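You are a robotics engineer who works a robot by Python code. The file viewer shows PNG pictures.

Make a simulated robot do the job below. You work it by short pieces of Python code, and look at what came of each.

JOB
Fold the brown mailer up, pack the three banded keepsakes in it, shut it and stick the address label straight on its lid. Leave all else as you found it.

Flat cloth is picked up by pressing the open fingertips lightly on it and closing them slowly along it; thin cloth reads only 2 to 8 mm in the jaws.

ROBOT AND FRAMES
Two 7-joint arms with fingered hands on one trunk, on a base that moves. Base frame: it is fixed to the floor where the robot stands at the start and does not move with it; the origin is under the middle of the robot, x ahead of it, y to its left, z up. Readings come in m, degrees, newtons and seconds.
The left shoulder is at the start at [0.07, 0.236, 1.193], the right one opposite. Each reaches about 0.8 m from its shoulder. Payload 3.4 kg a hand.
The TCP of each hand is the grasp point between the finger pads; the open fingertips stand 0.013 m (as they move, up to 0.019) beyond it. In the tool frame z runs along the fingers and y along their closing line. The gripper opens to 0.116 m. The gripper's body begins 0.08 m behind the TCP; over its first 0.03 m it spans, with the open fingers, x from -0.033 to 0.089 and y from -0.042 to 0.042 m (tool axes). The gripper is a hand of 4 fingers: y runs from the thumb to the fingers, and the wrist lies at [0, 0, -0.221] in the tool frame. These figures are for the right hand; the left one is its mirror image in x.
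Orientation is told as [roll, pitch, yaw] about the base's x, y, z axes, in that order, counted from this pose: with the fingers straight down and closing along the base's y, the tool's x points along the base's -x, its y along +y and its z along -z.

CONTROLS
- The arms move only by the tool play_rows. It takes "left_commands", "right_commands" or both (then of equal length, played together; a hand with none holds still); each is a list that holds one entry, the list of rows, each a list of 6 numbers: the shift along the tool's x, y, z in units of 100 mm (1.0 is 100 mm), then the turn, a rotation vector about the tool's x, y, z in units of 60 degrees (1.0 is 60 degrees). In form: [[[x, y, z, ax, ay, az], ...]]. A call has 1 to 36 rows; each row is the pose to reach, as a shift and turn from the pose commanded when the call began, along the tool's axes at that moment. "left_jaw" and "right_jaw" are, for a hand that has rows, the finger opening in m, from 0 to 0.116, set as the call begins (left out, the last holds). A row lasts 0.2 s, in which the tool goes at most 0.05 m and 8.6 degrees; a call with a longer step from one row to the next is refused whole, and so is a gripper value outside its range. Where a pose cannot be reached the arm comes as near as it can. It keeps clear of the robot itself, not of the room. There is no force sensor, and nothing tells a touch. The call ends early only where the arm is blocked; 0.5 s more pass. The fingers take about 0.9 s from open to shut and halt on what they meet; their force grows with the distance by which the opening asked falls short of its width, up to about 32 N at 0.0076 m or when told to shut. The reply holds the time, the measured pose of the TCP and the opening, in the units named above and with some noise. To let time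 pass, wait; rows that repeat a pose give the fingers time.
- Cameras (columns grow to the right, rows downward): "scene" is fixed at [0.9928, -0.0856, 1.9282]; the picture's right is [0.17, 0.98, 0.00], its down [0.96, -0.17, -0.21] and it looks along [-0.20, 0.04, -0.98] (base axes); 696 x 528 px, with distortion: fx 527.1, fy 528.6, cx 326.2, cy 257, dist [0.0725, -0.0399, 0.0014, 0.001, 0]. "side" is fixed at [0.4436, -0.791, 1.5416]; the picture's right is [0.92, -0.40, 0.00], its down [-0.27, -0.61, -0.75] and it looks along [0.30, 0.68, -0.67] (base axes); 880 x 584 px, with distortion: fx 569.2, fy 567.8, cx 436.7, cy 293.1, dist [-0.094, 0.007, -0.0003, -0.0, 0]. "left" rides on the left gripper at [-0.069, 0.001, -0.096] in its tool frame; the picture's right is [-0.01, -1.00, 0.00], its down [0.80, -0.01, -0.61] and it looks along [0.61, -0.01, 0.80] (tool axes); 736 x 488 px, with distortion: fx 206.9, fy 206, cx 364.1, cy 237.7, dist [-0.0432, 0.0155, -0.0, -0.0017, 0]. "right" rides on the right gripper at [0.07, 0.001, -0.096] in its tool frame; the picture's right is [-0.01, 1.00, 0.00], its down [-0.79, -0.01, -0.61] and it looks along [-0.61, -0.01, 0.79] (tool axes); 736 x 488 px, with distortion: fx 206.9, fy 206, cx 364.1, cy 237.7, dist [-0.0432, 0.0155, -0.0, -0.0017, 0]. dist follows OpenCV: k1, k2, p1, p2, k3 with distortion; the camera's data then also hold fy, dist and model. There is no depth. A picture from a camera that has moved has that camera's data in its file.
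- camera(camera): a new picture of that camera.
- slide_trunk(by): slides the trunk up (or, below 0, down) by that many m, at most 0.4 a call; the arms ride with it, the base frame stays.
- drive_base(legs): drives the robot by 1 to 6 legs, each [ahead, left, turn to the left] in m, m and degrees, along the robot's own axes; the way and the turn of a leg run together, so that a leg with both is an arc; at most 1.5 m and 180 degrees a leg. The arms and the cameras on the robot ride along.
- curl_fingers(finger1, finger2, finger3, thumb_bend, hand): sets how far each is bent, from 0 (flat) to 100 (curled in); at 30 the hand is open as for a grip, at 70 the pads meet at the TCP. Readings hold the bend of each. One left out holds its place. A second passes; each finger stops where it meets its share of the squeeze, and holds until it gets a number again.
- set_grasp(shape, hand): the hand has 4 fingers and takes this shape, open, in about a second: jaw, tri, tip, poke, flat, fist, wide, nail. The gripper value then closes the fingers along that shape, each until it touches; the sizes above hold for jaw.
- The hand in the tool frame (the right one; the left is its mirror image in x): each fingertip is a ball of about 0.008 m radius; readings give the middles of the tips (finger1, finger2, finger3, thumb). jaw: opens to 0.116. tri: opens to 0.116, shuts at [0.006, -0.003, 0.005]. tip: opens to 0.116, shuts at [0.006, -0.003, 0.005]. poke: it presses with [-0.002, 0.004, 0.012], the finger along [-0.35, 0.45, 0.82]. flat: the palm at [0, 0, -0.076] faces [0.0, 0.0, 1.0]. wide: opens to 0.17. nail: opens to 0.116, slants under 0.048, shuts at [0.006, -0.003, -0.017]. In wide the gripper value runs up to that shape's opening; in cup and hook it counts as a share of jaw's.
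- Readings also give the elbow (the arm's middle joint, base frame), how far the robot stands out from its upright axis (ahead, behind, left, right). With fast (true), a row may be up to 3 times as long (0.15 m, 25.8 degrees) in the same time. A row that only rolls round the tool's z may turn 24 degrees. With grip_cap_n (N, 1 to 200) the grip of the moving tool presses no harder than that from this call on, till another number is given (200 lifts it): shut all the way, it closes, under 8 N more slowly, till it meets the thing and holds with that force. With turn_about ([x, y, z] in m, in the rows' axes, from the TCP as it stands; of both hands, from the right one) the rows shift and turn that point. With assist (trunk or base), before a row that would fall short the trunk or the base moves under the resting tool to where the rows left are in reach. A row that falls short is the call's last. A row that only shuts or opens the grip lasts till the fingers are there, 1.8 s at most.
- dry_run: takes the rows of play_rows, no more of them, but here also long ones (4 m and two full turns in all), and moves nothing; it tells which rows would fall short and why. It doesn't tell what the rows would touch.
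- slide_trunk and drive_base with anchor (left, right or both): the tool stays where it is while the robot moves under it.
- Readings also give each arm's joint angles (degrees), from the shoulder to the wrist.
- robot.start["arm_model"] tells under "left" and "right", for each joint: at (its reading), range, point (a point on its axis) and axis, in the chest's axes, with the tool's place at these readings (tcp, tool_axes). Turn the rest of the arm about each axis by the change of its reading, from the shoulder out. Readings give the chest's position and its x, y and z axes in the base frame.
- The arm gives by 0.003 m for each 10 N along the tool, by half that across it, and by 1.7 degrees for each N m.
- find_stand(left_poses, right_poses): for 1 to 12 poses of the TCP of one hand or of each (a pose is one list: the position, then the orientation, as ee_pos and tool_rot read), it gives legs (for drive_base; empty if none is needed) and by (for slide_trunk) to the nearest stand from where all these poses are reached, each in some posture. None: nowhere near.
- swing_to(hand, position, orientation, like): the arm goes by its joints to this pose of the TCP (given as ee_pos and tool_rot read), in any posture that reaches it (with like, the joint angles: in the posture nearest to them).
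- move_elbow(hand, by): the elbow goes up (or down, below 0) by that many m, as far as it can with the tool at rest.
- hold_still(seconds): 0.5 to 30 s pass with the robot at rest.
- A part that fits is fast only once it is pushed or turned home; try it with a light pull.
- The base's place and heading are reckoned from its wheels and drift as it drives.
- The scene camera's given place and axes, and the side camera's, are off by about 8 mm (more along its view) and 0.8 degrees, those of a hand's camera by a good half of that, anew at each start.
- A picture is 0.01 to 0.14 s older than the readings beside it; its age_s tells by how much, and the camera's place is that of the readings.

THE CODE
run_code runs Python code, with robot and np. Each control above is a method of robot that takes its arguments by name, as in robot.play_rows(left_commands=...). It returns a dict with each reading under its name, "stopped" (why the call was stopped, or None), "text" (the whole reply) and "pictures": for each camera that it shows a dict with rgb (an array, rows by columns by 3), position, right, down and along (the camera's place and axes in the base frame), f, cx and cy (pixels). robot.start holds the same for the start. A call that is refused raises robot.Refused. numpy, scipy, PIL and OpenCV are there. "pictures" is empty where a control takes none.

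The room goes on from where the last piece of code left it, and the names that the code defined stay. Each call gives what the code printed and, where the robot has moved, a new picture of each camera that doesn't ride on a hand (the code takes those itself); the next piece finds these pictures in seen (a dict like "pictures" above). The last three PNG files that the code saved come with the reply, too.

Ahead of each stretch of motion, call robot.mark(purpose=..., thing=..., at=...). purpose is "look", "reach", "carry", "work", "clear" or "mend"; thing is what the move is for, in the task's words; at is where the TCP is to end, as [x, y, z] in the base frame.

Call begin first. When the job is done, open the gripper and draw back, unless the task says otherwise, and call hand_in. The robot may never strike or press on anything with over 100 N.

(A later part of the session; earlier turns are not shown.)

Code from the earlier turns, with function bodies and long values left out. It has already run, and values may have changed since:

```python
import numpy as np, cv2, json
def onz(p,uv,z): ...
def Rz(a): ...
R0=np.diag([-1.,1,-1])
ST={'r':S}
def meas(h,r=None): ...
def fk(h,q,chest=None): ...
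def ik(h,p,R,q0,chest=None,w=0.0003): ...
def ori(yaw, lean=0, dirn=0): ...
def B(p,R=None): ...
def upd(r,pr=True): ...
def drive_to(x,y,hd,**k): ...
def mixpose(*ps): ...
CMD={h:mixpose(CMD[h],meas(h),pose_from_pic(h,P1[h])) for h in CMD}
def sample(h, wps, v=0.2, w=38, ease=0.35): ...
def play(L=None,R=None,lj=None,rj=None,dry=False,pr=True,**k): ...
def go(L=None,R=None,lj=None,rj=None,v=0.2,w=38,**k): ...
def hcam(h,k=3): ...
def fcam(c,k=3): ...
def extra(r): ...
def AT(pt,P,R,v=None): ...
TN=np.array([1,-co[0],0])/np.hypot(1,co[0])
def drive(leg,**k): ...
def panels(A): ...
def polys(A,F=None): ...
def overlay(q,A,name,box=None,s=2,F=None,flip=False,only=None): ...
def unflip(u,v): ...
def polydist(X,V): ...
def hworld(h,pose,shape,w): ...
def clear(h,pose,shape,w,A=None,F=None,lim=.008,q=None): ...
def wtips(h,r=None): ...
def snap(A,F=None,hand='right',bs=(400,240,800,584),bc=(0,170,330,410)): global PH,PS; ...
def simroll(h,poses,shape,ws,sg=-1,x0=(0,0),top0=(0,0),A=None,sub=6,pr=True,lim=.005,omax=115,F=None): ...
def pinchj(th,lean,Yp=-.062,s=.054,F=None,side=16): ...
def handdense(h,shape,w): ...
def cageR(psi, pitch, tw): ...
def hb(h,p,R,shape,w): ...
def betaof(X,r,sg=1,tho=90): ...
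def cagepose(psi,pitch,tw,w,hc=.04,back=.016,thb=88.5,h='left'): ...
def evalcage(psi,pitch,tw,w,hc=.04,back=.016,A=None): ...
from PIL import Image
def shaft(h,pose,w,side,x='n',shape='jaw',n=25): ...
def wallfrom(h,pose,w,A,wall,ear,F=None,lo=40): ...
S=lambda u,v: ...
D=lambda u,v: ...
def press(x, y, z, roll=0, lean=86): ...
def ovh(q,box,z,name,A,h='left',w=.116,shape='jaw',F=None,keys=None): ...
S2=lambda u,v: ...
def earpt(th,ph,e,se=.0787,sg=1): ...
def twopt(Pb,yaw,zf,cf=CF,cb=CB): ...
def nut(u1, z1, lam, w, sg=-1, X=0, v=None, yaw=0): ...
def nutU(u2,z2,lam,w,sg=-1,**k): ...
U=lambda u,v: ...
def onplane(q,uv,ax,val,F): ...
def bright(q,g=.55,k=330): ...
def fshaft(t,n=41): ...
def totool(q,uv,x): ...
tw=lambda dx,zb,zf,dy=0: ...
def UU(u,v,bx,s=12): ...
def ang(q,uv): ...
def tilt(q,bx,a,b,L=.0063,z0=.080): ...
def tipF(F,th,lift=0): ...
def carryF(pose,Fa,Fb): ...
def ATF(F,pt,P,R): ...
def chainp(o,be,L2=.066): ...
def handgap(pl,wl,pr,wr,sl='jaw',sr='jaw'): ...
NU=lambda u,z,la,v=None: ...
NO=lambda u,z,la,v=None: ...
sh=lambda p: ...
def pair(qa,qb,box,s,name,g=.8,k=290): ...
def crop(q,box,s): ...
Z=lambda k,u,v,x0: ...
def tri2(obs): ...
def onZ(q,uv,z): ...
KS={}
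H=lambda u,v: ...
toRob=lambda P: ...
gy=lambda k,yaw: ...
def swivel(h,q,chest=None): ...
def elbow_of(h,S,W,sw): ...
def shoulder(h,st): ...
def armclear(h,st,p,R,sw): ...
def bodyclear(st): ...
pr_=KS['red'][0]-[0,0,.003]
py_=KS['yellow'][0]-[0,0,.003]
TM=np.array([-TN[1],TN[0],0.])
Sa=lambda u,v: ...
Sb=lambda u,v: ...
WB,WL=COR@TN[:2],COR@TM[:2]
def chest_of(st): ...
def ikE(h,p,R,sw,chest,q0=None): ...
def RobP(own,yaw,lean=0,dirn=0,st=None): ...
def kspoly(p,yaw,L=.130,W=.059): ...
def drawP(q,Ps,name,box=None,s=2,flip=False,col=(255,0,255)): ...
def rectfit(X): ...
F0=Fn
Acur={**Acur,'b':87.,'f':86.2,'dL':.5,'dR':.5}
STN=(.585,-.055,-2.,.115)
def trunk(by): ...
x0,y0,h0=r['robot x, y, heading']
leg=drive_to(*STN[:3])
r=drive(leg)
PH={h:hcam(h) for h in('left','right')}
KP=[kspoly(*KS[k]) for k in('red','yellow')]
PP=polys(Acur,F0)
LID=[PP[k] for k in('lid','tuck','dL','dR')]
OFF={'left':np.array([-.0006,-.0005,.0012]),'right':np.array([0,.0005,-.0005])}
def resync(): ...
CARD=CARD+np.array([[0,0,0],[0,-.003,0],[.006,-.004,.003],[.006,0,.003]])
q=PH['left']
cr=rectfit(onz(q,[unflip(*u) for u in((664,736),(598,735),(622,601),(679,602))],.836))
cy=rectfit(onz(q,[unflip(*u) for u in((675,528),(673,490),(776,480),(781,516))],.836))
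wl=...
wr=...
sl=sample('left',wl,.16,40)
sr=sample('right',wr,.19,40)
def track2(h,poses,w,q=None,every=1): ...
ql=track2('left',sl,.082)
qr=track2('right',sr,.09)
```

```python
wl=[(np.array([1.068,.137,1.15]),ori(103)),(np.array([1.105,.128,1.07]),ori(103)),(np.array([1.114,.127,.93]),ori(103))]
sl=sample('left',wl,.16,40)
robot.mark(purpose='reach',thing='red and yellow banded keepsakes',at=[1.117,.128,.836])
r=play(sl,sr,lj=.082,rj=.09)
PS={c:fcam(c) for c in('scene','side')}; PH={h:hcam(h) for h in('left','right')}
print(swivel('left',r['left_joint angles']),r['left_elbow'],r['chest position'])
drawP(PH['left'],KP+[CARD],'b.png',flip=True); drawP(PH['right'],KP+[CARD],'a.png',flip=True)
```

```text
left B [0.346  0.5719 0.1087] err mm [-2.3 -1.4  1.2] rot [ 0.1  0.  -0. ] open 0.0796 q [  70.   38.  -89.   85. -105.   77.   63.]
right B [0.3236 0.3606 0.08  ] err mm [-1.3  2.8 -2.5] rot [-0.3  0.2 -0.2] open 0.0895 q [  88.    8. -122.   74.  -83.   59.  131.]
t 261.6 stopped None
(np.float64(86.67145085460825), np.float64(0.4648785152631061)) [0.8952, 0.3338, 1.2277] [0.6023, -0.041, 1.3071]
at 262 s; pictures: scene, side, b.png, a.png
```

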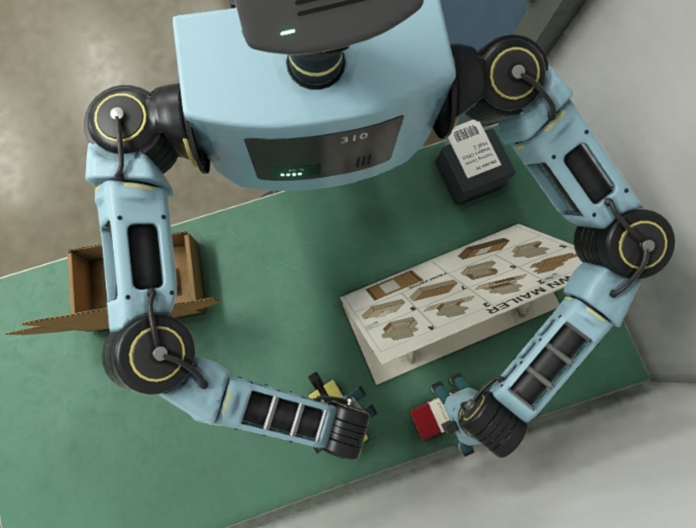

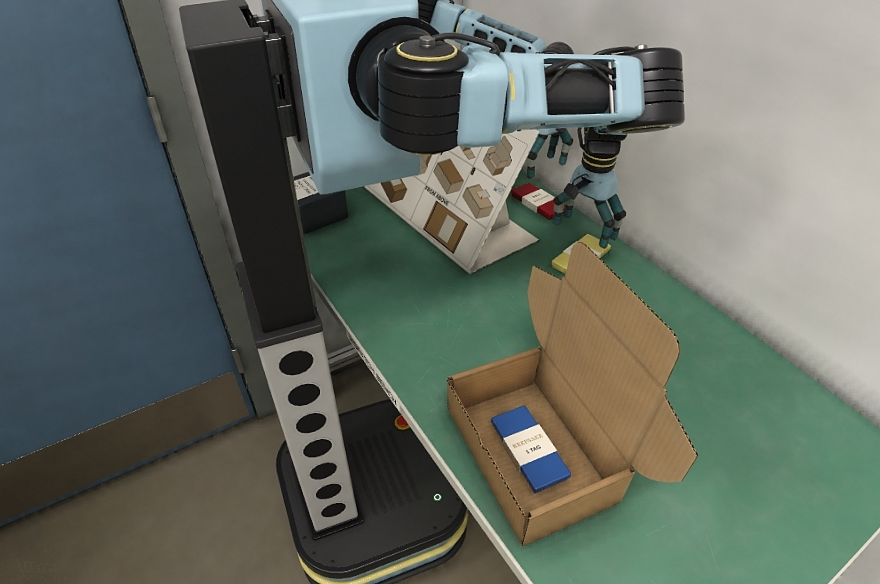

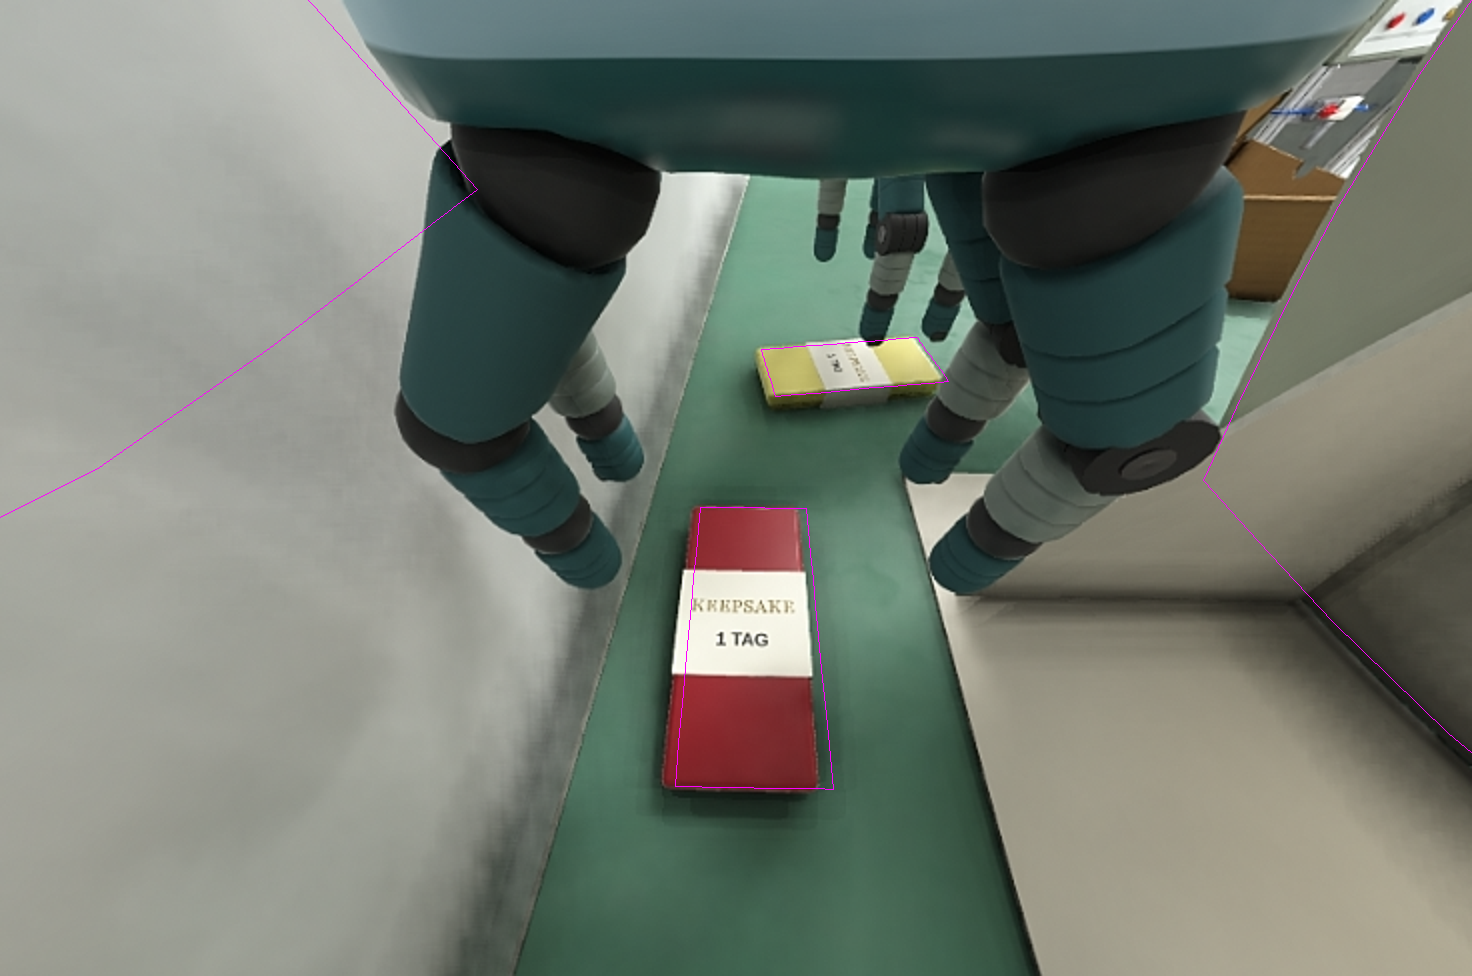

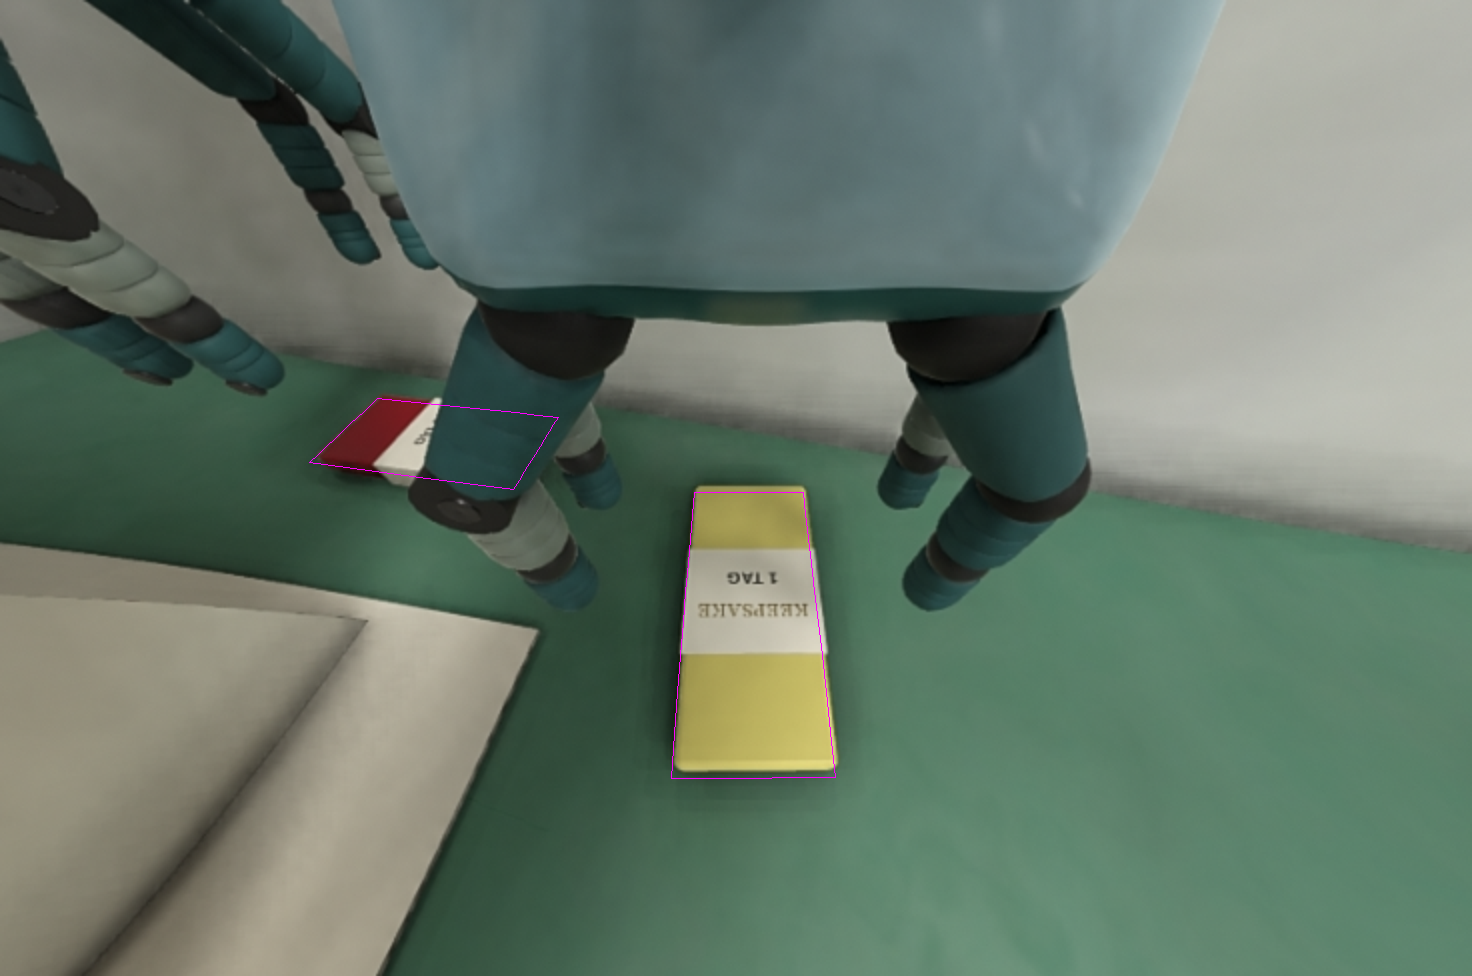

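```python
cr=rectfit(onz(PH['left'],[unflip(*u) for u in((819,790),(662,786),(692,506),(801,508))],.836)); print(cr)
cy=rectfit(onz(PH['right'],[unflip(*u) for u in((806,486),(695,486),(673,771),(837,769))],.836)); print(cy)
print(meas('left')[0],PH['left']['pose'][0],meas('right')[0],PH['right']['pose'][0],ST['r']['chest axes'])
ch=(np.array(ST['r']['chest position']),np.array(ST['r']['chest axes']).T)
for sw in(115,125,135):
    q,e,a,s=ikE('left',*meas('left'),sw,ch,ST['r']['left_joint angles']); print(sw,q.round(0),'elbow',fk('left',q)[2][3].round(3))
    track2('left',[(np.array([1.119,.128,z]),ori(102.3)) for z in(.9,.87,.835)],.08,q)
```

```text
(array([1.1196, 0.1276, 0.836 ]), np.float64(102.07762246363744), np.float64(0.1308670242269645), np.float64(0.059799792827876994))
(array([ 1.0896, -0.0869,  0.836 ]), np.float64(21.32239069188282), np.float64(0.1318811981714175), np.float64(0.059919232437969296))
[1.1117 0.1256 0.9312] [1.1114 0.1258 0.9308] [ 1.0848 -0.0852  0.9025] [ 1.085  -0.0861  0.9035] [[0.9997, -0.0258, -0.0033], [0.0258, 0.9997, -0.0006], [0.0034, 0.0006, 1.0]]
115 [  93.   32. -123.   84.  -83.   60.   64.] elbow [0.923 0.311 1.304]
  l 0 [  88.   29. -123.   78.  -84.   57.   61.] 0.0 sw 116 d 0.486 card fore 76 lid mid+n 416 wall mid-n 13
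  l 1 [  84.   27. -123.   73.  -84.   54.   59.] 0.0 sw 116 d 0.498 card fore 59 lid mid+n 419 wall mid-n 13
  l 2 [  79.   24. -123.   66.  -84.   52.   57.] 0.0 sw 117 d 0.514 card fore 38 lid drum 420 wall mid-n 13
125 [  99.   28. -133.   84.  -75.   53.   62.] elbow [0.929 0.295 1.328]
  l 0 [  94.   25. -133.   78.  -75.   51.   59.] 0.0 sw 126 d 0.486 card fore 81 lid mid+n 416 wall mid-n 13
  l 1 [  90.   23. -133.   73.  -75.   49.   58.] 0.0 sw 126 d 0.498 card fore 64 lid mid+n 419 wall mid-n 13
  l 2 [  84.   21. -133.   66.  -75.   47.   56.] 0.0 sw 126 d 0.514 card fore 44 lid drum 420 wall mid-n 13
135 [ 104.   22. -142.   84.  -65.   47.   60.] elbow [0.934 0.275 1.35 ]
  l 0 [  99.   21. -142.   78.  -65.   46.   57.] 0.0 sw 135 d 0.486 card drum 82 lid mid+n 416 wall mid-n 13
  l 1 [  94.   19. -142.   73.  -66.   44.   56.] 0.0 sw 136 d 0.498 card fore 68 lid mid+n 419 wall mid-n 13
  l 2 [  88.   17. -142.   66.  -65.   42.   54.] 0.0 sw 136 d 0.514 card fore 49 lid drum 420 wall mid-n 13
at 262 s; pictures: none, as the robot has not moved
```

```python
r=upd(robot.move_elbow(hand='left',by=.085)); print(swivel('left',r['left_joint angles']),r['left_elbow'],extra(r))
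sw=swivel('left',r['left_joint angles'])[0]
if sw>110:
    gl=(np.array([1.1208,.1288,.8340]),ori(102.1)); gr=(np.array([1.0906,-.0892,.8368]),ori(21.4))
    r=go(L=[(np.array([1.120,.1285,.875]),ori(102.2)),gl],R=[(np.array([1.090,-.089,.87]),ori(21.4)),gr],v=.10)
    print(wtips('left').round(4),wtips('right').round(4),swivel('left',r['left_joint angles']),r['chest position'])
    PH={h:hcam(h) for h in('left','right')}
    KP=[kspoly(cr[0],cr[1]),kspoly(cy[0],cy[1])]
    drawP(PH['left'],KP,'b.png',flip=True); drawP(PH['right'],KP,'a.png',flip=True)
```

```text
left B [0.3454 0.5723 0.1095] err mm [-2.9 -1.1  2. ] rot [ 0.1 -0.1 -0. ] open 0.0796 q [  96.   31. -126.   85.  -81.   57.   64.]
right B [0.3235 0.3605 0.0801] err mm [-1.4  2.7 -2.4] rot [-0.3  0.2 -0.2] open 0.0895 q [  87.    9. -122.   74.  -83.   59.  131.]
t 263.1 stopped None
(np.float64(118.37911606049622), np.float64(0.46488373454749843)) [0.9254, 0.3057, 1.315] []
left B [0.353  0.5738 0.0118] err mm [-2.1 -1.5  0.3] rot [-0.   0.2  0.3] open 0.0796 q [  80.   24. -124.   68.  -84.   51.   58.]
right B [0.3292 0.3571 0.0121] err mm [-0.3  0.4 -2.2] rot [-0.3  0.2  0. ] open 0.0895 q [  77.    4. -123.   60.  -84.   55.  126.]
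t 265.0 stopped None
[[1.0676 0.1353 0.8302]
 [1.0747 0.0978 0.8293]
 [1.1705 0.1191 0.8302]
 [1.1622 0.1558 0.83  ]] [[ 1.053  -0.0462  0.8301]
 [ 1.0886 -0.033   0.829 ]
 [ 1.127  -0.1305  0.8305]
 [ 1.0911 -0.1455  0.8301]] (np.float64(117.72384742266912), np.float64(0.5116492119396934)) [0.6032, -0.0402, 1.3068]
at 265 s; pictures: scene, side, b.png, a.png
```

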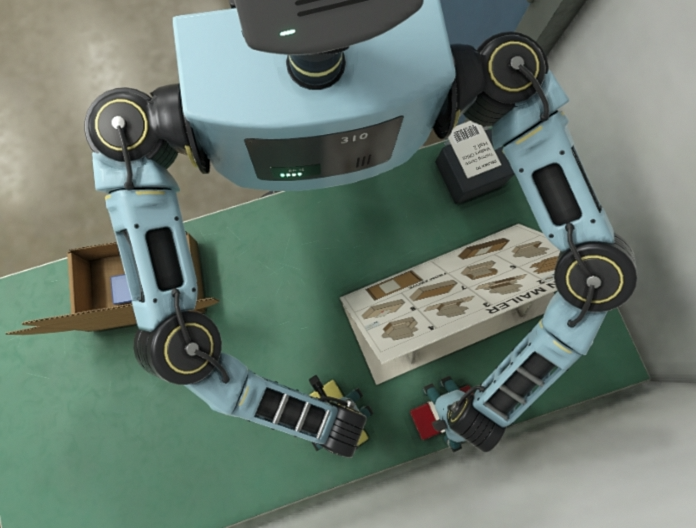

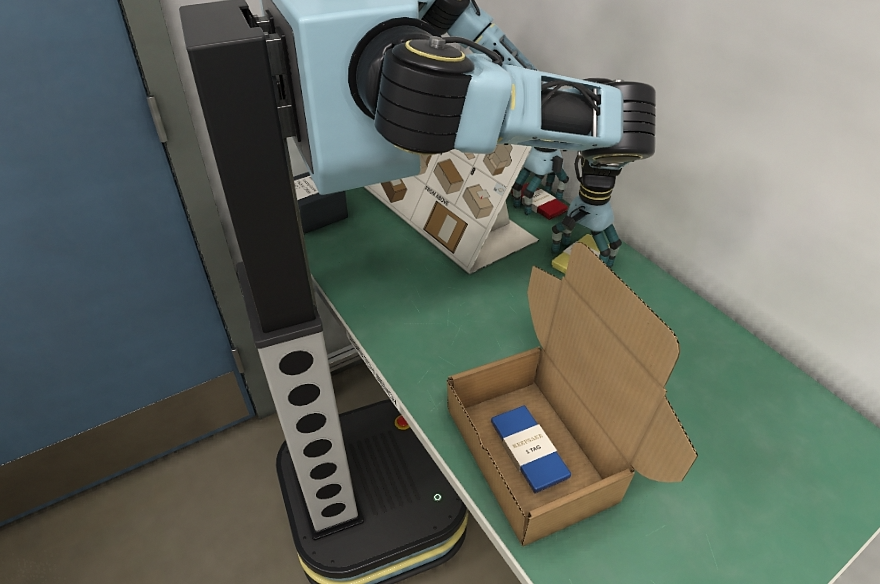

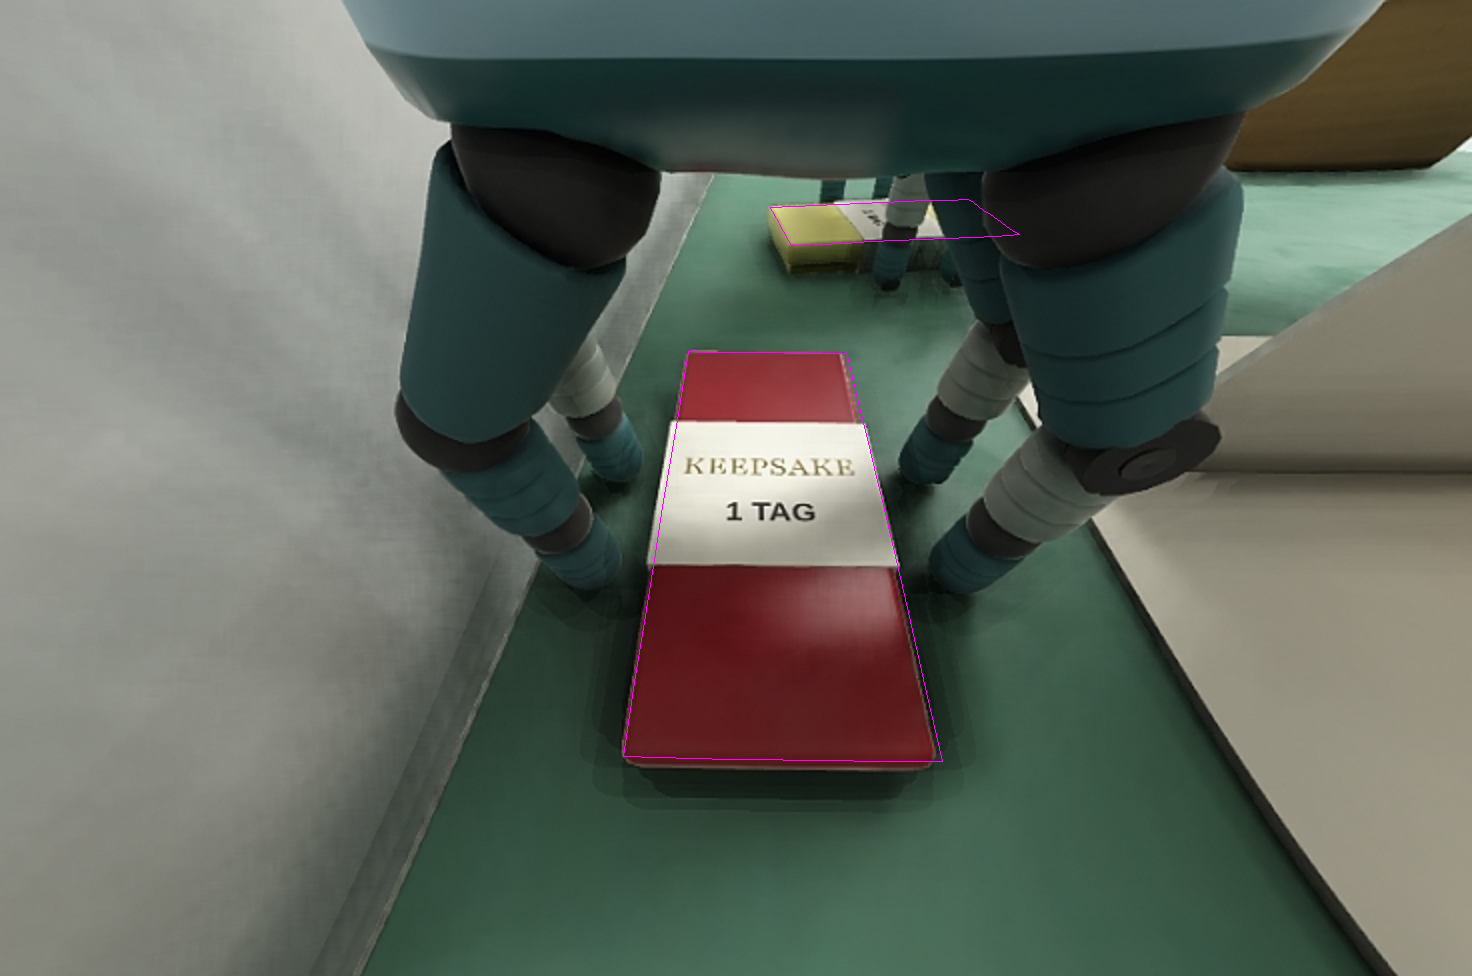

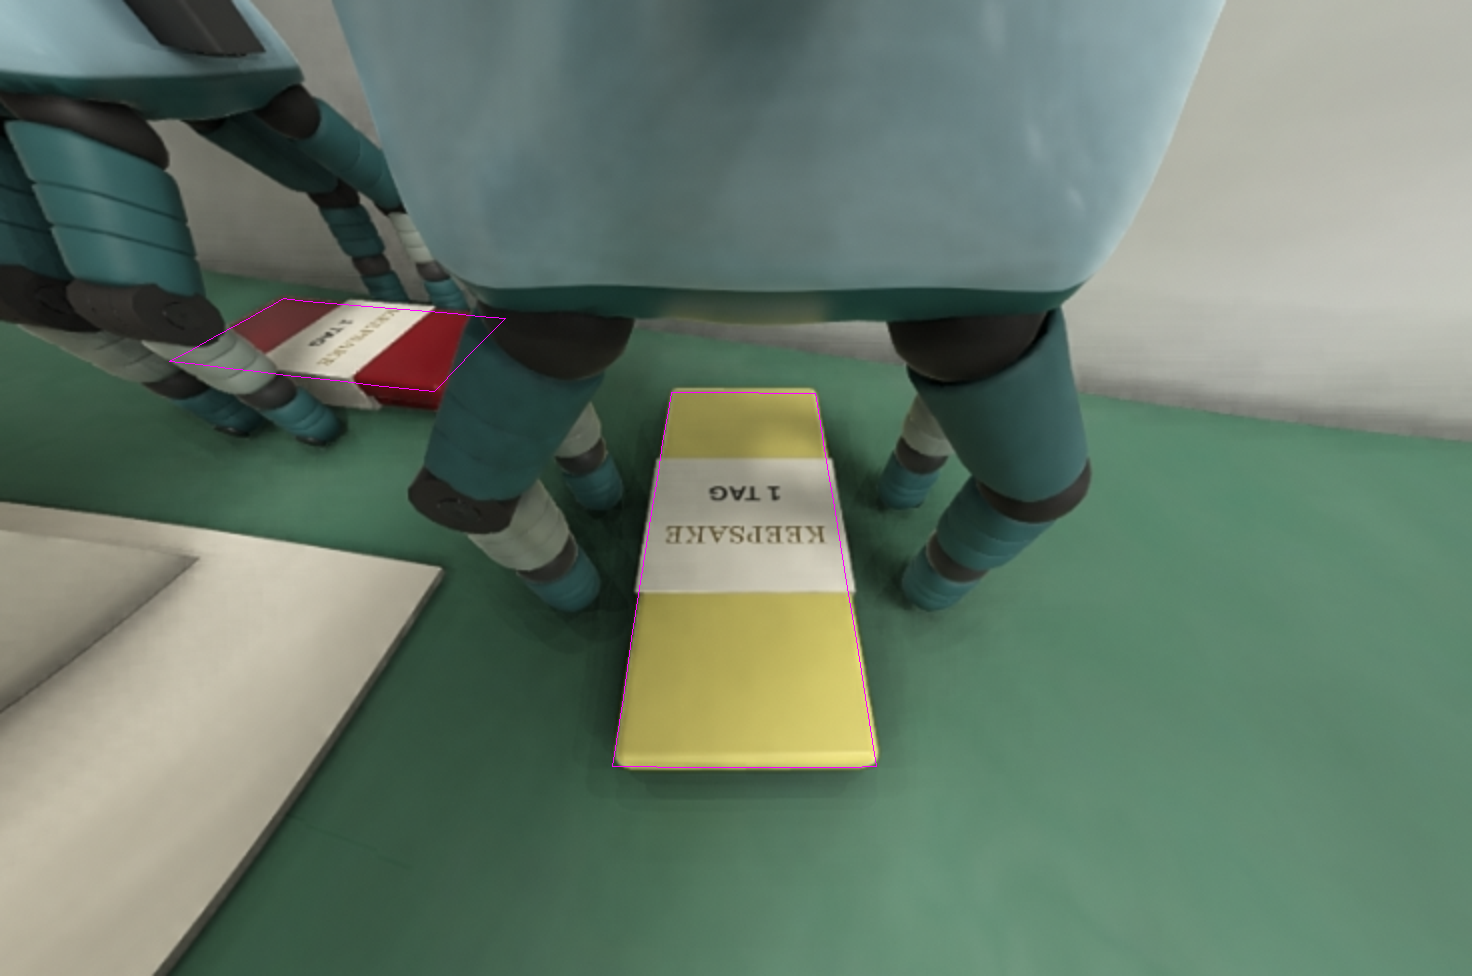

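```python
r=play(L=[CMD['left']],R=[CMD['right']],lj=0.,rj=0.,grip_cap_n=14)
print(wtips('left').round(4),r['left_bend'],wtips('right').round(4),r['right_bend'])
PH={h:hcam(h) for h in('left','right')}
pair_=Image.new('RGB',(1472,488)); pair_.paste(drawP(PH['left'],KP,None,s=1,flip=True),(0,0)); pair_.paste(drawP(PH['right'],KP,None,s=1,flip=True),(736,0)); pair_.save('a.png')
ZG={h:mixpose(meas(h),PH[h]['pose'])[0][2]-.820 for h in PH}; print(ZG)
```

```text
left B [0.3532 0.5739 0.0116] err mm [-1.9 -1.4  0.1] rot [-0.   0.2  0.3] open 0.0535 q [  80.   24. -124.   68.  -84.   51.   58.]
right B [0.3292 0.3572 0.012 ] err mm [-0.3  0.5 -2.3] rot [-0.3  0.2  0. ] open 0.054 q [  77.    4. -123.   60.  -84.   55.  126.]
t 266.8 stopped None
[[1.0797 0.1377 0.8289]
 [1.088  0.1011 0.8288]
 [1.1565 0.116  0.8294]
 [1.1476 0.1529 0.8307]] [51.0, 51.0, 52.0, 52.0] [[ 1.0602 -0.0628  0.8292]
 [ 1.0957 -0.0493  0.8292]
 [ 1.1203 -0.1148  0.829 ]
 [ 1.0853 -0.1283  0.8303]] [51.0, 51.0, 52.0, 51.0]
{'left': np.float64(0.013616573949136845), 'right': np.float64(0.015140450859054577)}
at 267 s; pictures: scene, side, a.png
```

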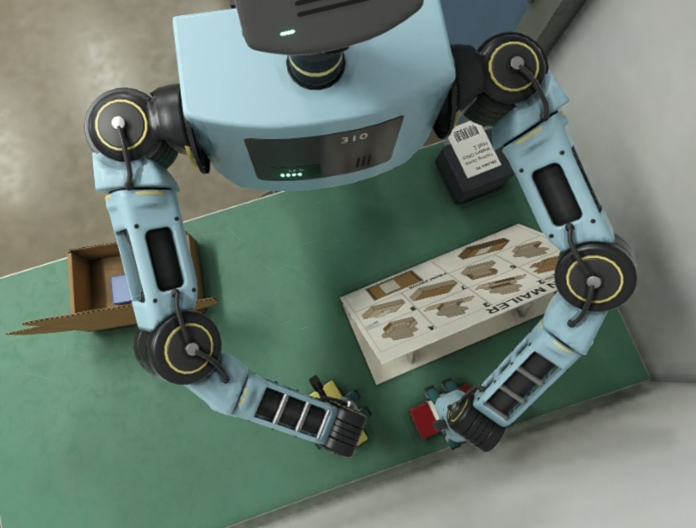

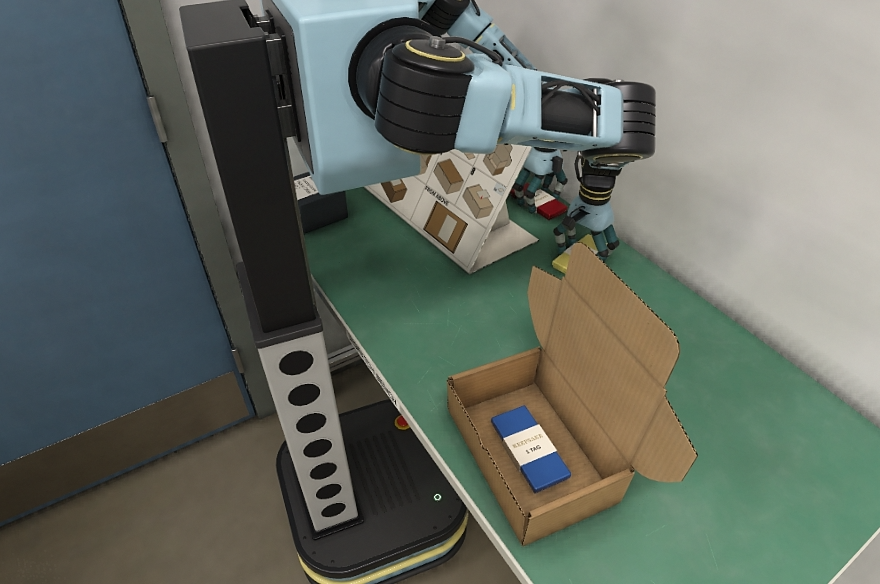

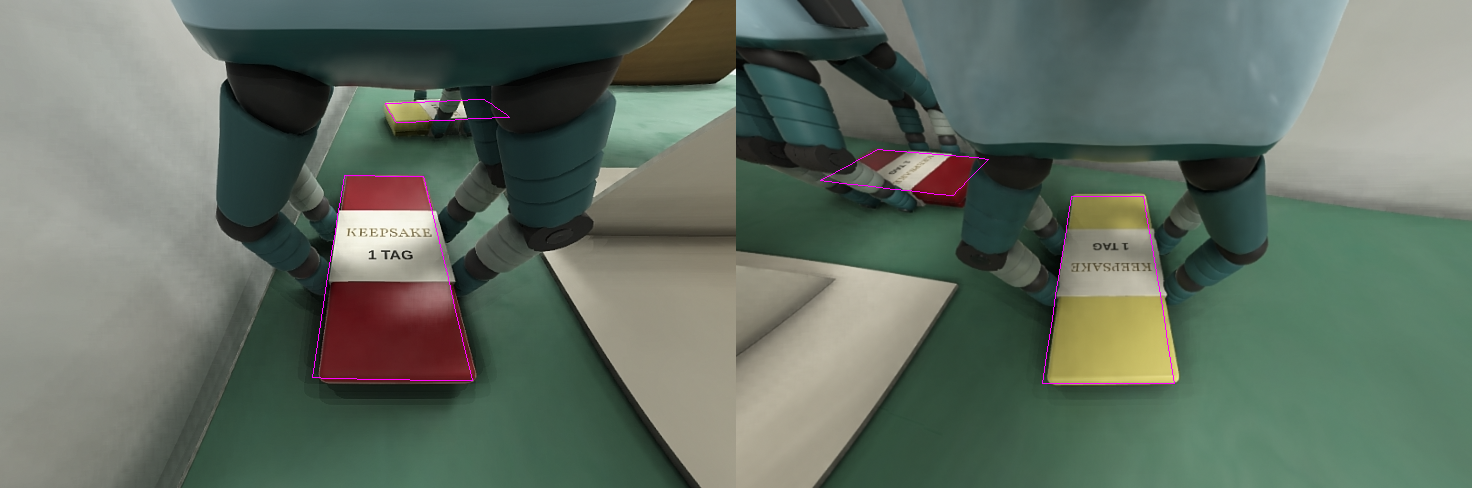

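```python
def panelR(A,key,F=None):
    F=F or F0; T=panels(A)[key][0]; return F[0]+F[1]@T[:3,3],F[1]@T[:3,:3]
def flap_pose(h,A,s=.098,d=.040,tilt=8,lean=0,F=None):
    # pinch on the dust flap, the hand coming along the lid from its free end; tip pairs across the flap
    sg=1 if h=='left' else -1; o,Q=panelR(A,'dL' if sg>0 else 'dR',F)
    es,ed,en=Q[:,0],sg*Q[:,1],Q[:,2]          # along the lid, out along the flap, inner face normal
    up=np.cos(np.radians(tilt))*es+np.sin(np.radians(tilt))*ed; cx=-np.sin(np.radians(tilt))*es+np.cos(np.radians(tilt))*ed
    up=np.cos(np.radians(lean))*up-np.sin(np.radians(lean))*en
    z=-up; x=-sg*cx; R=np.c_[x,np.cross(z,x),z]
    P=o+Q@[.1535+s,sg*(.107+d),-.0011]
    return P-R@[0,0,.004],R
def lidA(al,lid,**k): return {**Acur,'dL':al,'dR':al,'lid':lid,**k}
ST2=(.34,-.43,-1.2,.115); ch=chest_of(ST2)
for h in('left','right'):
    q=np.array([90,30,-110,90,-85,70,75.])
    for al,lid,ln in[(0,0,0),(30,0,6),(60,0,12),(90,2,18),(100,10,20),(100,25,20),(100,40,20),(100,50,20)]:
        A=lidA(al,lid); p=flap_pose(h,A,lean=ln)
        if al==0: q=ikE(h,*p,110,ch,q)[0]
        q,e,a=ik(h,*p,q,ch); W=fk(h,q,ch)[2][5]
        print(h,al,lid,q.round(0),round(e,1),round(a,1),'W own',(Rz(1.2)@(W-[.34,-.43,0])).round(3),'sw %.0f d %.2f'%swivel(h,q,ch),[c for c in clear(h,p,'jaw',0.003,A,F0,lim=.008) if not c.startswith('d')])
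```

```text
left 0 0 [  98.   36. -117.   88.  -74.   64.   46.] 0.0 0.0 W own [0.511 0.178 1.221] sw 110 d 0.45 []
left 30 0 [ 100.   38. -119.   93.  -72.   62.   77.] 0.0 0.0 W own [0.496 0.181 1.22 ] sw 111 d 0.44 []
left 60 0 [ 102.   40. -122.   99.  -72.   55.  109.] 0.0 0.0 W own [0.473 0.184 1.218] sw 112 d 0.42 []
left 90 2 [ 104.   43. -125.  110.  -85.   44.  150.] 0.0 0.0 W own [0.429 0.178 1.212] sw 112 d 0.38 []
left 100 10 [  76.   54.  -97.  122. -119.   56.  172.] 0.1 0.0 W own [0.375 0.172 1.196] sw 90 d 0.33 []
left 100 25 [  35.   57.  -69.  132. -154.   61.  172.] 0.0 0.0 W own [0.302 0.172 1.155] sw 70 d 0.29 []
left 100 40 [ -37.  -23.   -5.  133. -164.   55.   68.] 3.4 2.4 W own [0.241 0.182 1.089] sw -35 d 0.28 []
left 100 50 [ -43.  -17.   -7.  128. -156.   36.   62.] 0.0 0.0 W own [0.213 0.172 1.05 ] sw -34 d 0.30 []
right 0 0 [  98.   36. -117.   88.  -74.   64.   46.] 0.0 0.0 W own [ 0.511 -0.179  1.221] sw 110 d 0.45 []
right 30 0 [ 100.   38. -119.   93.  -72.   62.   77.] 0.0 0.0 W own [ 0.496 -0.181  1.22 ] sw 111 d 0.44 []
right 60 0 [ 102.   41. -122.   99.  -72.   55.  109.] 0.0 0.0 W own [ 0.473 -0.184  1.218] sw 112 d 0.42 []
right 90 2 [ 104.   44. -125.  110.  -85.   44.  150.] 0.0 0.0 W own [ 0.429 -0.178  1.212] sw 112 d 0.38 []
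right 100 10 [  76.   54.  -97.  122. -119.   56.  172.] 0.1 0.0 W own [ 0.375 -0.172  1.196] sw 90 d 0.33 []
right 100 25 [  35.   57.  -69.  132. -154.   61.  172.] 0.0 0.0 W own [ 0.302 -0.172  1.155] sw 70 d 0.29 []
right 100 40 [ -37.  -23.   -4.  133. -164.   55.   68.] 3.3 2.4 W own [ 0.241 -0.182  1.09 ] sw -34 d 0.28 []
right 100 50 [ -43.  -17.   -7.  128. -156.   36.   62.] 0.0 0.0 W own [ 0.212 -0.172  1.05 ] sw -34 d 0.30 []
at 267 s; pictures: none, as the robot has not moved
```

```python
ST2=(.365,-.432,-1.2,.115)
wl=[(np.array([1.116,.128,.93]),ori(102.1)),(np.array([1.105,.133,1.08]),ori(101)),(np.array([1.075,.15,1.15]),ori(97)),RobP((.41,.225,1.175),90)]
wr=[(np.array([1.088,-.092,.90]),ori(23)),(np.array([1.075,-.098,1.02]),ori(45)),(np.array([1.04,-.085,1.13]),ori(72)),RobP((.385,-.006,1.175),90)]
sl=sample('left',wl,.19,40); sr=sample('right',wr,.19,40); print(len(sl),len(sr))
ql=track2('left',sl,.056); qr=track2('right',sr,.056)
n=max(len(sl),len(sr)); print([handgap(sl[min(i,len(sl)-1)],.056,sr[min(i,len(sr)-1)],.056)[0] for i in range(n)])
def kpts(p): return np.array([[a,b,.0142] for a in np.linspace(-.065,.065,7) for b in(-.03,.03)])@p[1].T+p[0]
print([round(polydist(kpts(p),CARD).min()*1e3) for p in sl],[round(polydist(kpts(p),CARD).min()*1e3) for p in sr])
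x0,y0,h0=ST['r']['robot x, y, heading']
for u in np.linspace(0,1,11):
    st=(x0+u*(ST2[0]-x0),y0+u*(ST2[1]-y0),h0+u*(ST2[2]-h0),.115); out=[]
    for h,q in(('left',ql),('right',qr)):
        P,R,J=fk(h,q,chest_of(st)); X,rr,N=hworld(h,(P,R),'jaw',.056); X=np.r_[X,J[3:4],(J[3:4]+J[5:6])/2,kpts((P,R))]; rr=np.r_[rr,.06,.05,np.zeros(14)]
        out.append((round((polydist(X,CARD)-rr).min(),3),round(min((polydist(X,V)-rr).min() for V in LID),3),round((WL-X@TM-rr).min(),3)))
    print(np.round(st[:3],2),np.round(bodyclear(st),3),np.array(out).tolist())
```

```text
13 13
  l 0 [  81.   25. -124.   68.  -83.   52.   57.] 0.0 sw 117 d 0.510 card fore 44 lid drum 422 wall mid-n 15
  l 1 [  85.   27. -124.   74.  -83.   54.   59.] 0.0 sw 117 d 0.496 card fore 61 lid mid+n 421 wall mid-n 16
  l 2 [  90.   30. -124.   80.  -83.   57.   61.] 0.0 sw 116 d 0.480 card fore 81 lid mid+n 417 wall mid-n 18
  l 3 [  95.   32. -123.   84.  -82.   61.   62.] 0.0 sw 115 d 0.466 card drum 95 lid mid+n 416 wall mid-n 20
  l 4 [  99.   35. -122.   88.  -81.   64.   62.] 0.0 sw 114 d 0.455 card prox+n 91 lid mid+n 415 wall mid-n 22
  l 5 [ 103.   37. -120.   91.  -79.   68.   62.] 0.0 sw 113 d 0.446 card mid+n 73 lid mid+n 416 wall mid-n 24
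  l 6 [ 107.   38. -119.   93.  -77.   72.   62.] 0.0 sw 112 d 0.439 card mid+n 65 lid mid+n 421 wall mid-n 26
  l 7 [ 111.   40. -117.   95.  -75.   76.   61.] 0.0 sw 111 d 0.432 card mid+n 71 lid mid+n 429 wall mid-n 31
  l 8 [ 115.   43. -116.   98.  -73.   80.   60.] 0.0 sw 109 d 0.423 card mid+n 77 lid mid+n 439 wall mid-n 41
  l 9 [ 119.   47. -115.  102.  -71.   83.   59.] 0.0 sw 107 d 0.407 card tip+n 78 lid mid+n 449 wall mid-c 57
  l 10 [ 123.   52. -114.  109.  -71.   86.   56.] 0.0 sw 105 d 0.381 card tip+n 76 lid tip+n 455 wall mid-c 83
  l 11 [ 125.   58. -113.  116.  -71.   88.   55.] 0.0 sw 103 d 0.357 card tip+n 75 lid tip+n 459 wall mid-c 107
  l 12 [ 126.   59. -113.  118.  -71.   89.   55.] 0.0 sw 102 d 0.348 card tip+n 75 lid tip+n 460 wall mid-c 115
  r 0 [  79.    5. -123.   62.  -84.   55.  125.] 0.0 sw 113 d 0.524 card drum 57 lid upper 99 wall drum 79
  r 1 [  83.    7. -122.   68.  -84.   57.  127.] 0.0 sw 114 d 0.511 card drum 56 lid upper 111 wall drum 80
  r 2 [  88.   10. -121.   74.  -83.   59.  126.] 0.0 sw 114 d 0.495 card drum 63 lid upper 124 wall drum 82
  r 3 [  92.   13. -119.   80.  -82.   62.  121.] 0.0 sw 114 d 0.480 card palm 78 lid upper 136 wall drum 85
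  r 4 [  96.   16. -117.   84.  -80.   65.  116.] 0.0 sw 113 d 0.467 card mid+c 66 lid upper 148 wall drum 89
  r 5 [ 100.   18. -115.   88.  -79.   69.  110.] 0.0 sw 112 d 0.455 card mid+n 55 lid upper 158 wall drum 94
  r 6 [ 103.   19. -113.   91.  -77.   72.  104.] 0.0 sw 112 d 0.446 card mid+n 41 lid upper 166 wall mid-n 100
  r 7 [ 106.   20. -110.   93.  -75.   75.   98.] 0.0 sw 111 d 0.438 card mid+n 44 lid upper 174 wall mid-n 105
  r 8 [ 109.   21. -107.   96.  -73.   78.   92.] 0.0 sw 110 d 0.431 card tip+n 48 lid upper 180 wall mid-n 113
  r 9 [ 111.   22. -105.   98.  -71.   81.   87.] 0.0 sw 110 d 0.423 card tip+n 56 lid upper 185 wall mid-n 126
  r 10 [ 113.   21. -102.  101.  -69.   83.   84.] 0.0 sw 109 d 0.411 card tip+n 73 lid upper 190 wall mid-n 148
  r 11 [ 115.   20. -100.  104.  -68.   84.   82.] 0.0 sw 110 d 0.402 card tip-n 80 lid upper 193 wall mid-n 169
  r 12 [115.  20. -99. 105. -67.  84.  82.] 0.0 sw 110 d 0.399 card tip-n 80 lid upper 195 wall mid-n 176
[96, 97, 99, 101, 104, 106, 108, 107, 109, 113, 112, 109, 108]
[227, 211, 191, 171, 151, 131, 111, 96, 86, 82, 75, 73, 74] [151, 139, 125, 118, 114, 106, 89, 64, 45, 40, 58, 72, 74]
[ 0.6  -0.04 -1.3 ] [0.025 0.194 0.135] [[0.078, 0.427, 0.079], [0.078, 0.233, 0.554]]
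[ 0.57 -0.08 -1.29] [0.054 0.22  0.126] [[0.078, 0.385, 0.114], [0.082, 0.2, 0.59]]
[ 0.55 -0.12 -1.28] [0.082 0.247 0.132] [[0.078, 0.345, 0.15], [0.106, 0.166, 0.625]]
[ 0.53 -0.16 -1.27] [0.11  0.274 0.15 ] [[0.079, 0.306, 0.186], [0.141, 0.124, 0.661]]
[ 0.5  -0.2  -1.26] [0.138 0.3   0.172] [[0.087, 0.269, 0.221], [0.18, 0.085, 0.697]]
[ 0.48 -0.24 -1.25] [0.167 0.327 0.195] [[0.104, 0.235, 0.257], [0.222, 0.059, 0.732]]
[ 0.46 -0.28 -1.24] [0.195 0.353 0.217] [[0.127, 0.205, 0.293], [0.264, 0.051, 0.768]]
[ 0.43 -0.31 -1.23] [0.223 0.382 0.239] [[0.152, 0.182, 0.328], [0.307, 0.045, 0.804]]
[ 0.41 -0.35 -1.22] [0.252 0.412 0.261] [[0.181, 0.15, 0.364], [0.349, 0.047, 0.839]]
[ 0.39 -0.39 -1.21] [0.28  0.445 0.284] [[0.215, 0.115, 0.4], [0.392, 0.056, 0.875]]
[ 0.36 -0.43 -1.2 ] [0.308 0.48  0.306] [[0.251, 0.089, 0.435], [0.435, 0.071, 0.911]]
at 267 s; pictures: none, as the robot has not moved
```

```python
wr=[(np.array([1.087,-.096,.90]),ori(23)),(np.array([1.07,-.112,1.02]),ori(45)),(np.array([1.035,-.10,1.13]),ori(72)),RobP((.385,-.008,1.175),90)]
sr=sample('right',wr,.19,40)
robot.mark(purpose='carry',thing='yellow and red banded keepsakes',at=[float(x) for x in B((0,0,.031))])
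r=play(sl,sr)
PH={h:hcam(h) for h in('left','right')}
pair_=Image.new('RGB',(1472,488)); pair_.paste(drawP(PH['left'],[CARD],None,s=1,flip=True),(0,0)); pair_.paste(drawP(PH['right'],[CARD],None,s=1,flip=True),(736,0)); pair_.save('a.png')
```

```text
left B [0.2445 0.6186 0.3564] err mm [-0.4 -1.4  3.9] rot [ 0.2  0.3 -0.1] open 0.0533 q [ 126.   59. -113.  118.  -70.   90.   55.]
right B [0.2174 0.3883 0.3509] err mm [-2.1  1.2 -1.6] rot [-0.2  0.2  0.1] open 0.0535 q [ 116.   19. -100.  106.  -66.   83.   82.]
t 270.0 stopped None
at 270 s; pictures: scene, side, a.png
```

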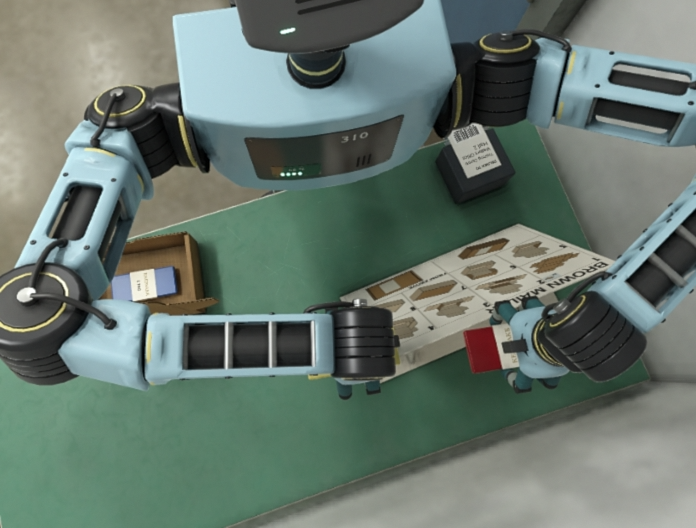

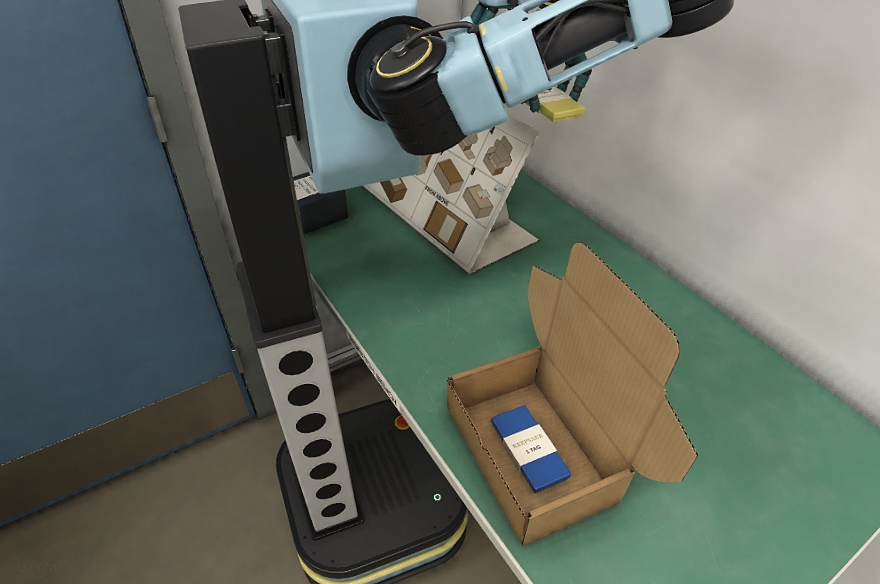

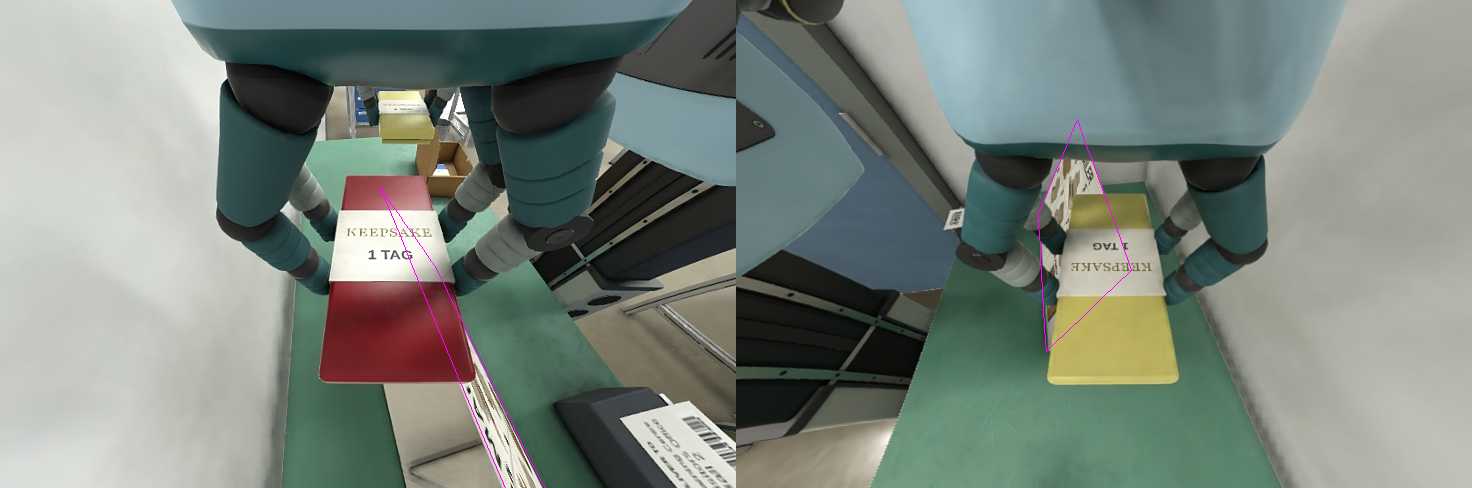

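```python
leg=drive_to(.37,-.425,-1.2); print(leg)
r=drive(leg)
snap(Acur,F0,'right')
overlay(PH['left'],Acur,'c.png',F=F0,flip=True)
```

```text
[-0.21814300930856034, -0.3900516352868951, 0.10000000000000009]
[ 0.3661 -0.4161 -1.5   ] []
left B [0.0197 0.2338 0.3575] err mm [-3.5 -3.8  5. ] rot [ 0.2  0.3 -0.1] open 0.0533 q [ 126.   59. -113.  118.  -70.   90.   55.]
right B [-0.0091  0.0042  0.3527] err mm [-6.2 -0.5  0.2] rot [-0.1  0.1 -0.1] open 0.0535 q [ 116.   19. -100.  106.  -66.   83.   82.]
t 273.1 stopped None
at 273 s; pictures: scene, side, b.png, a.png, c.png
```

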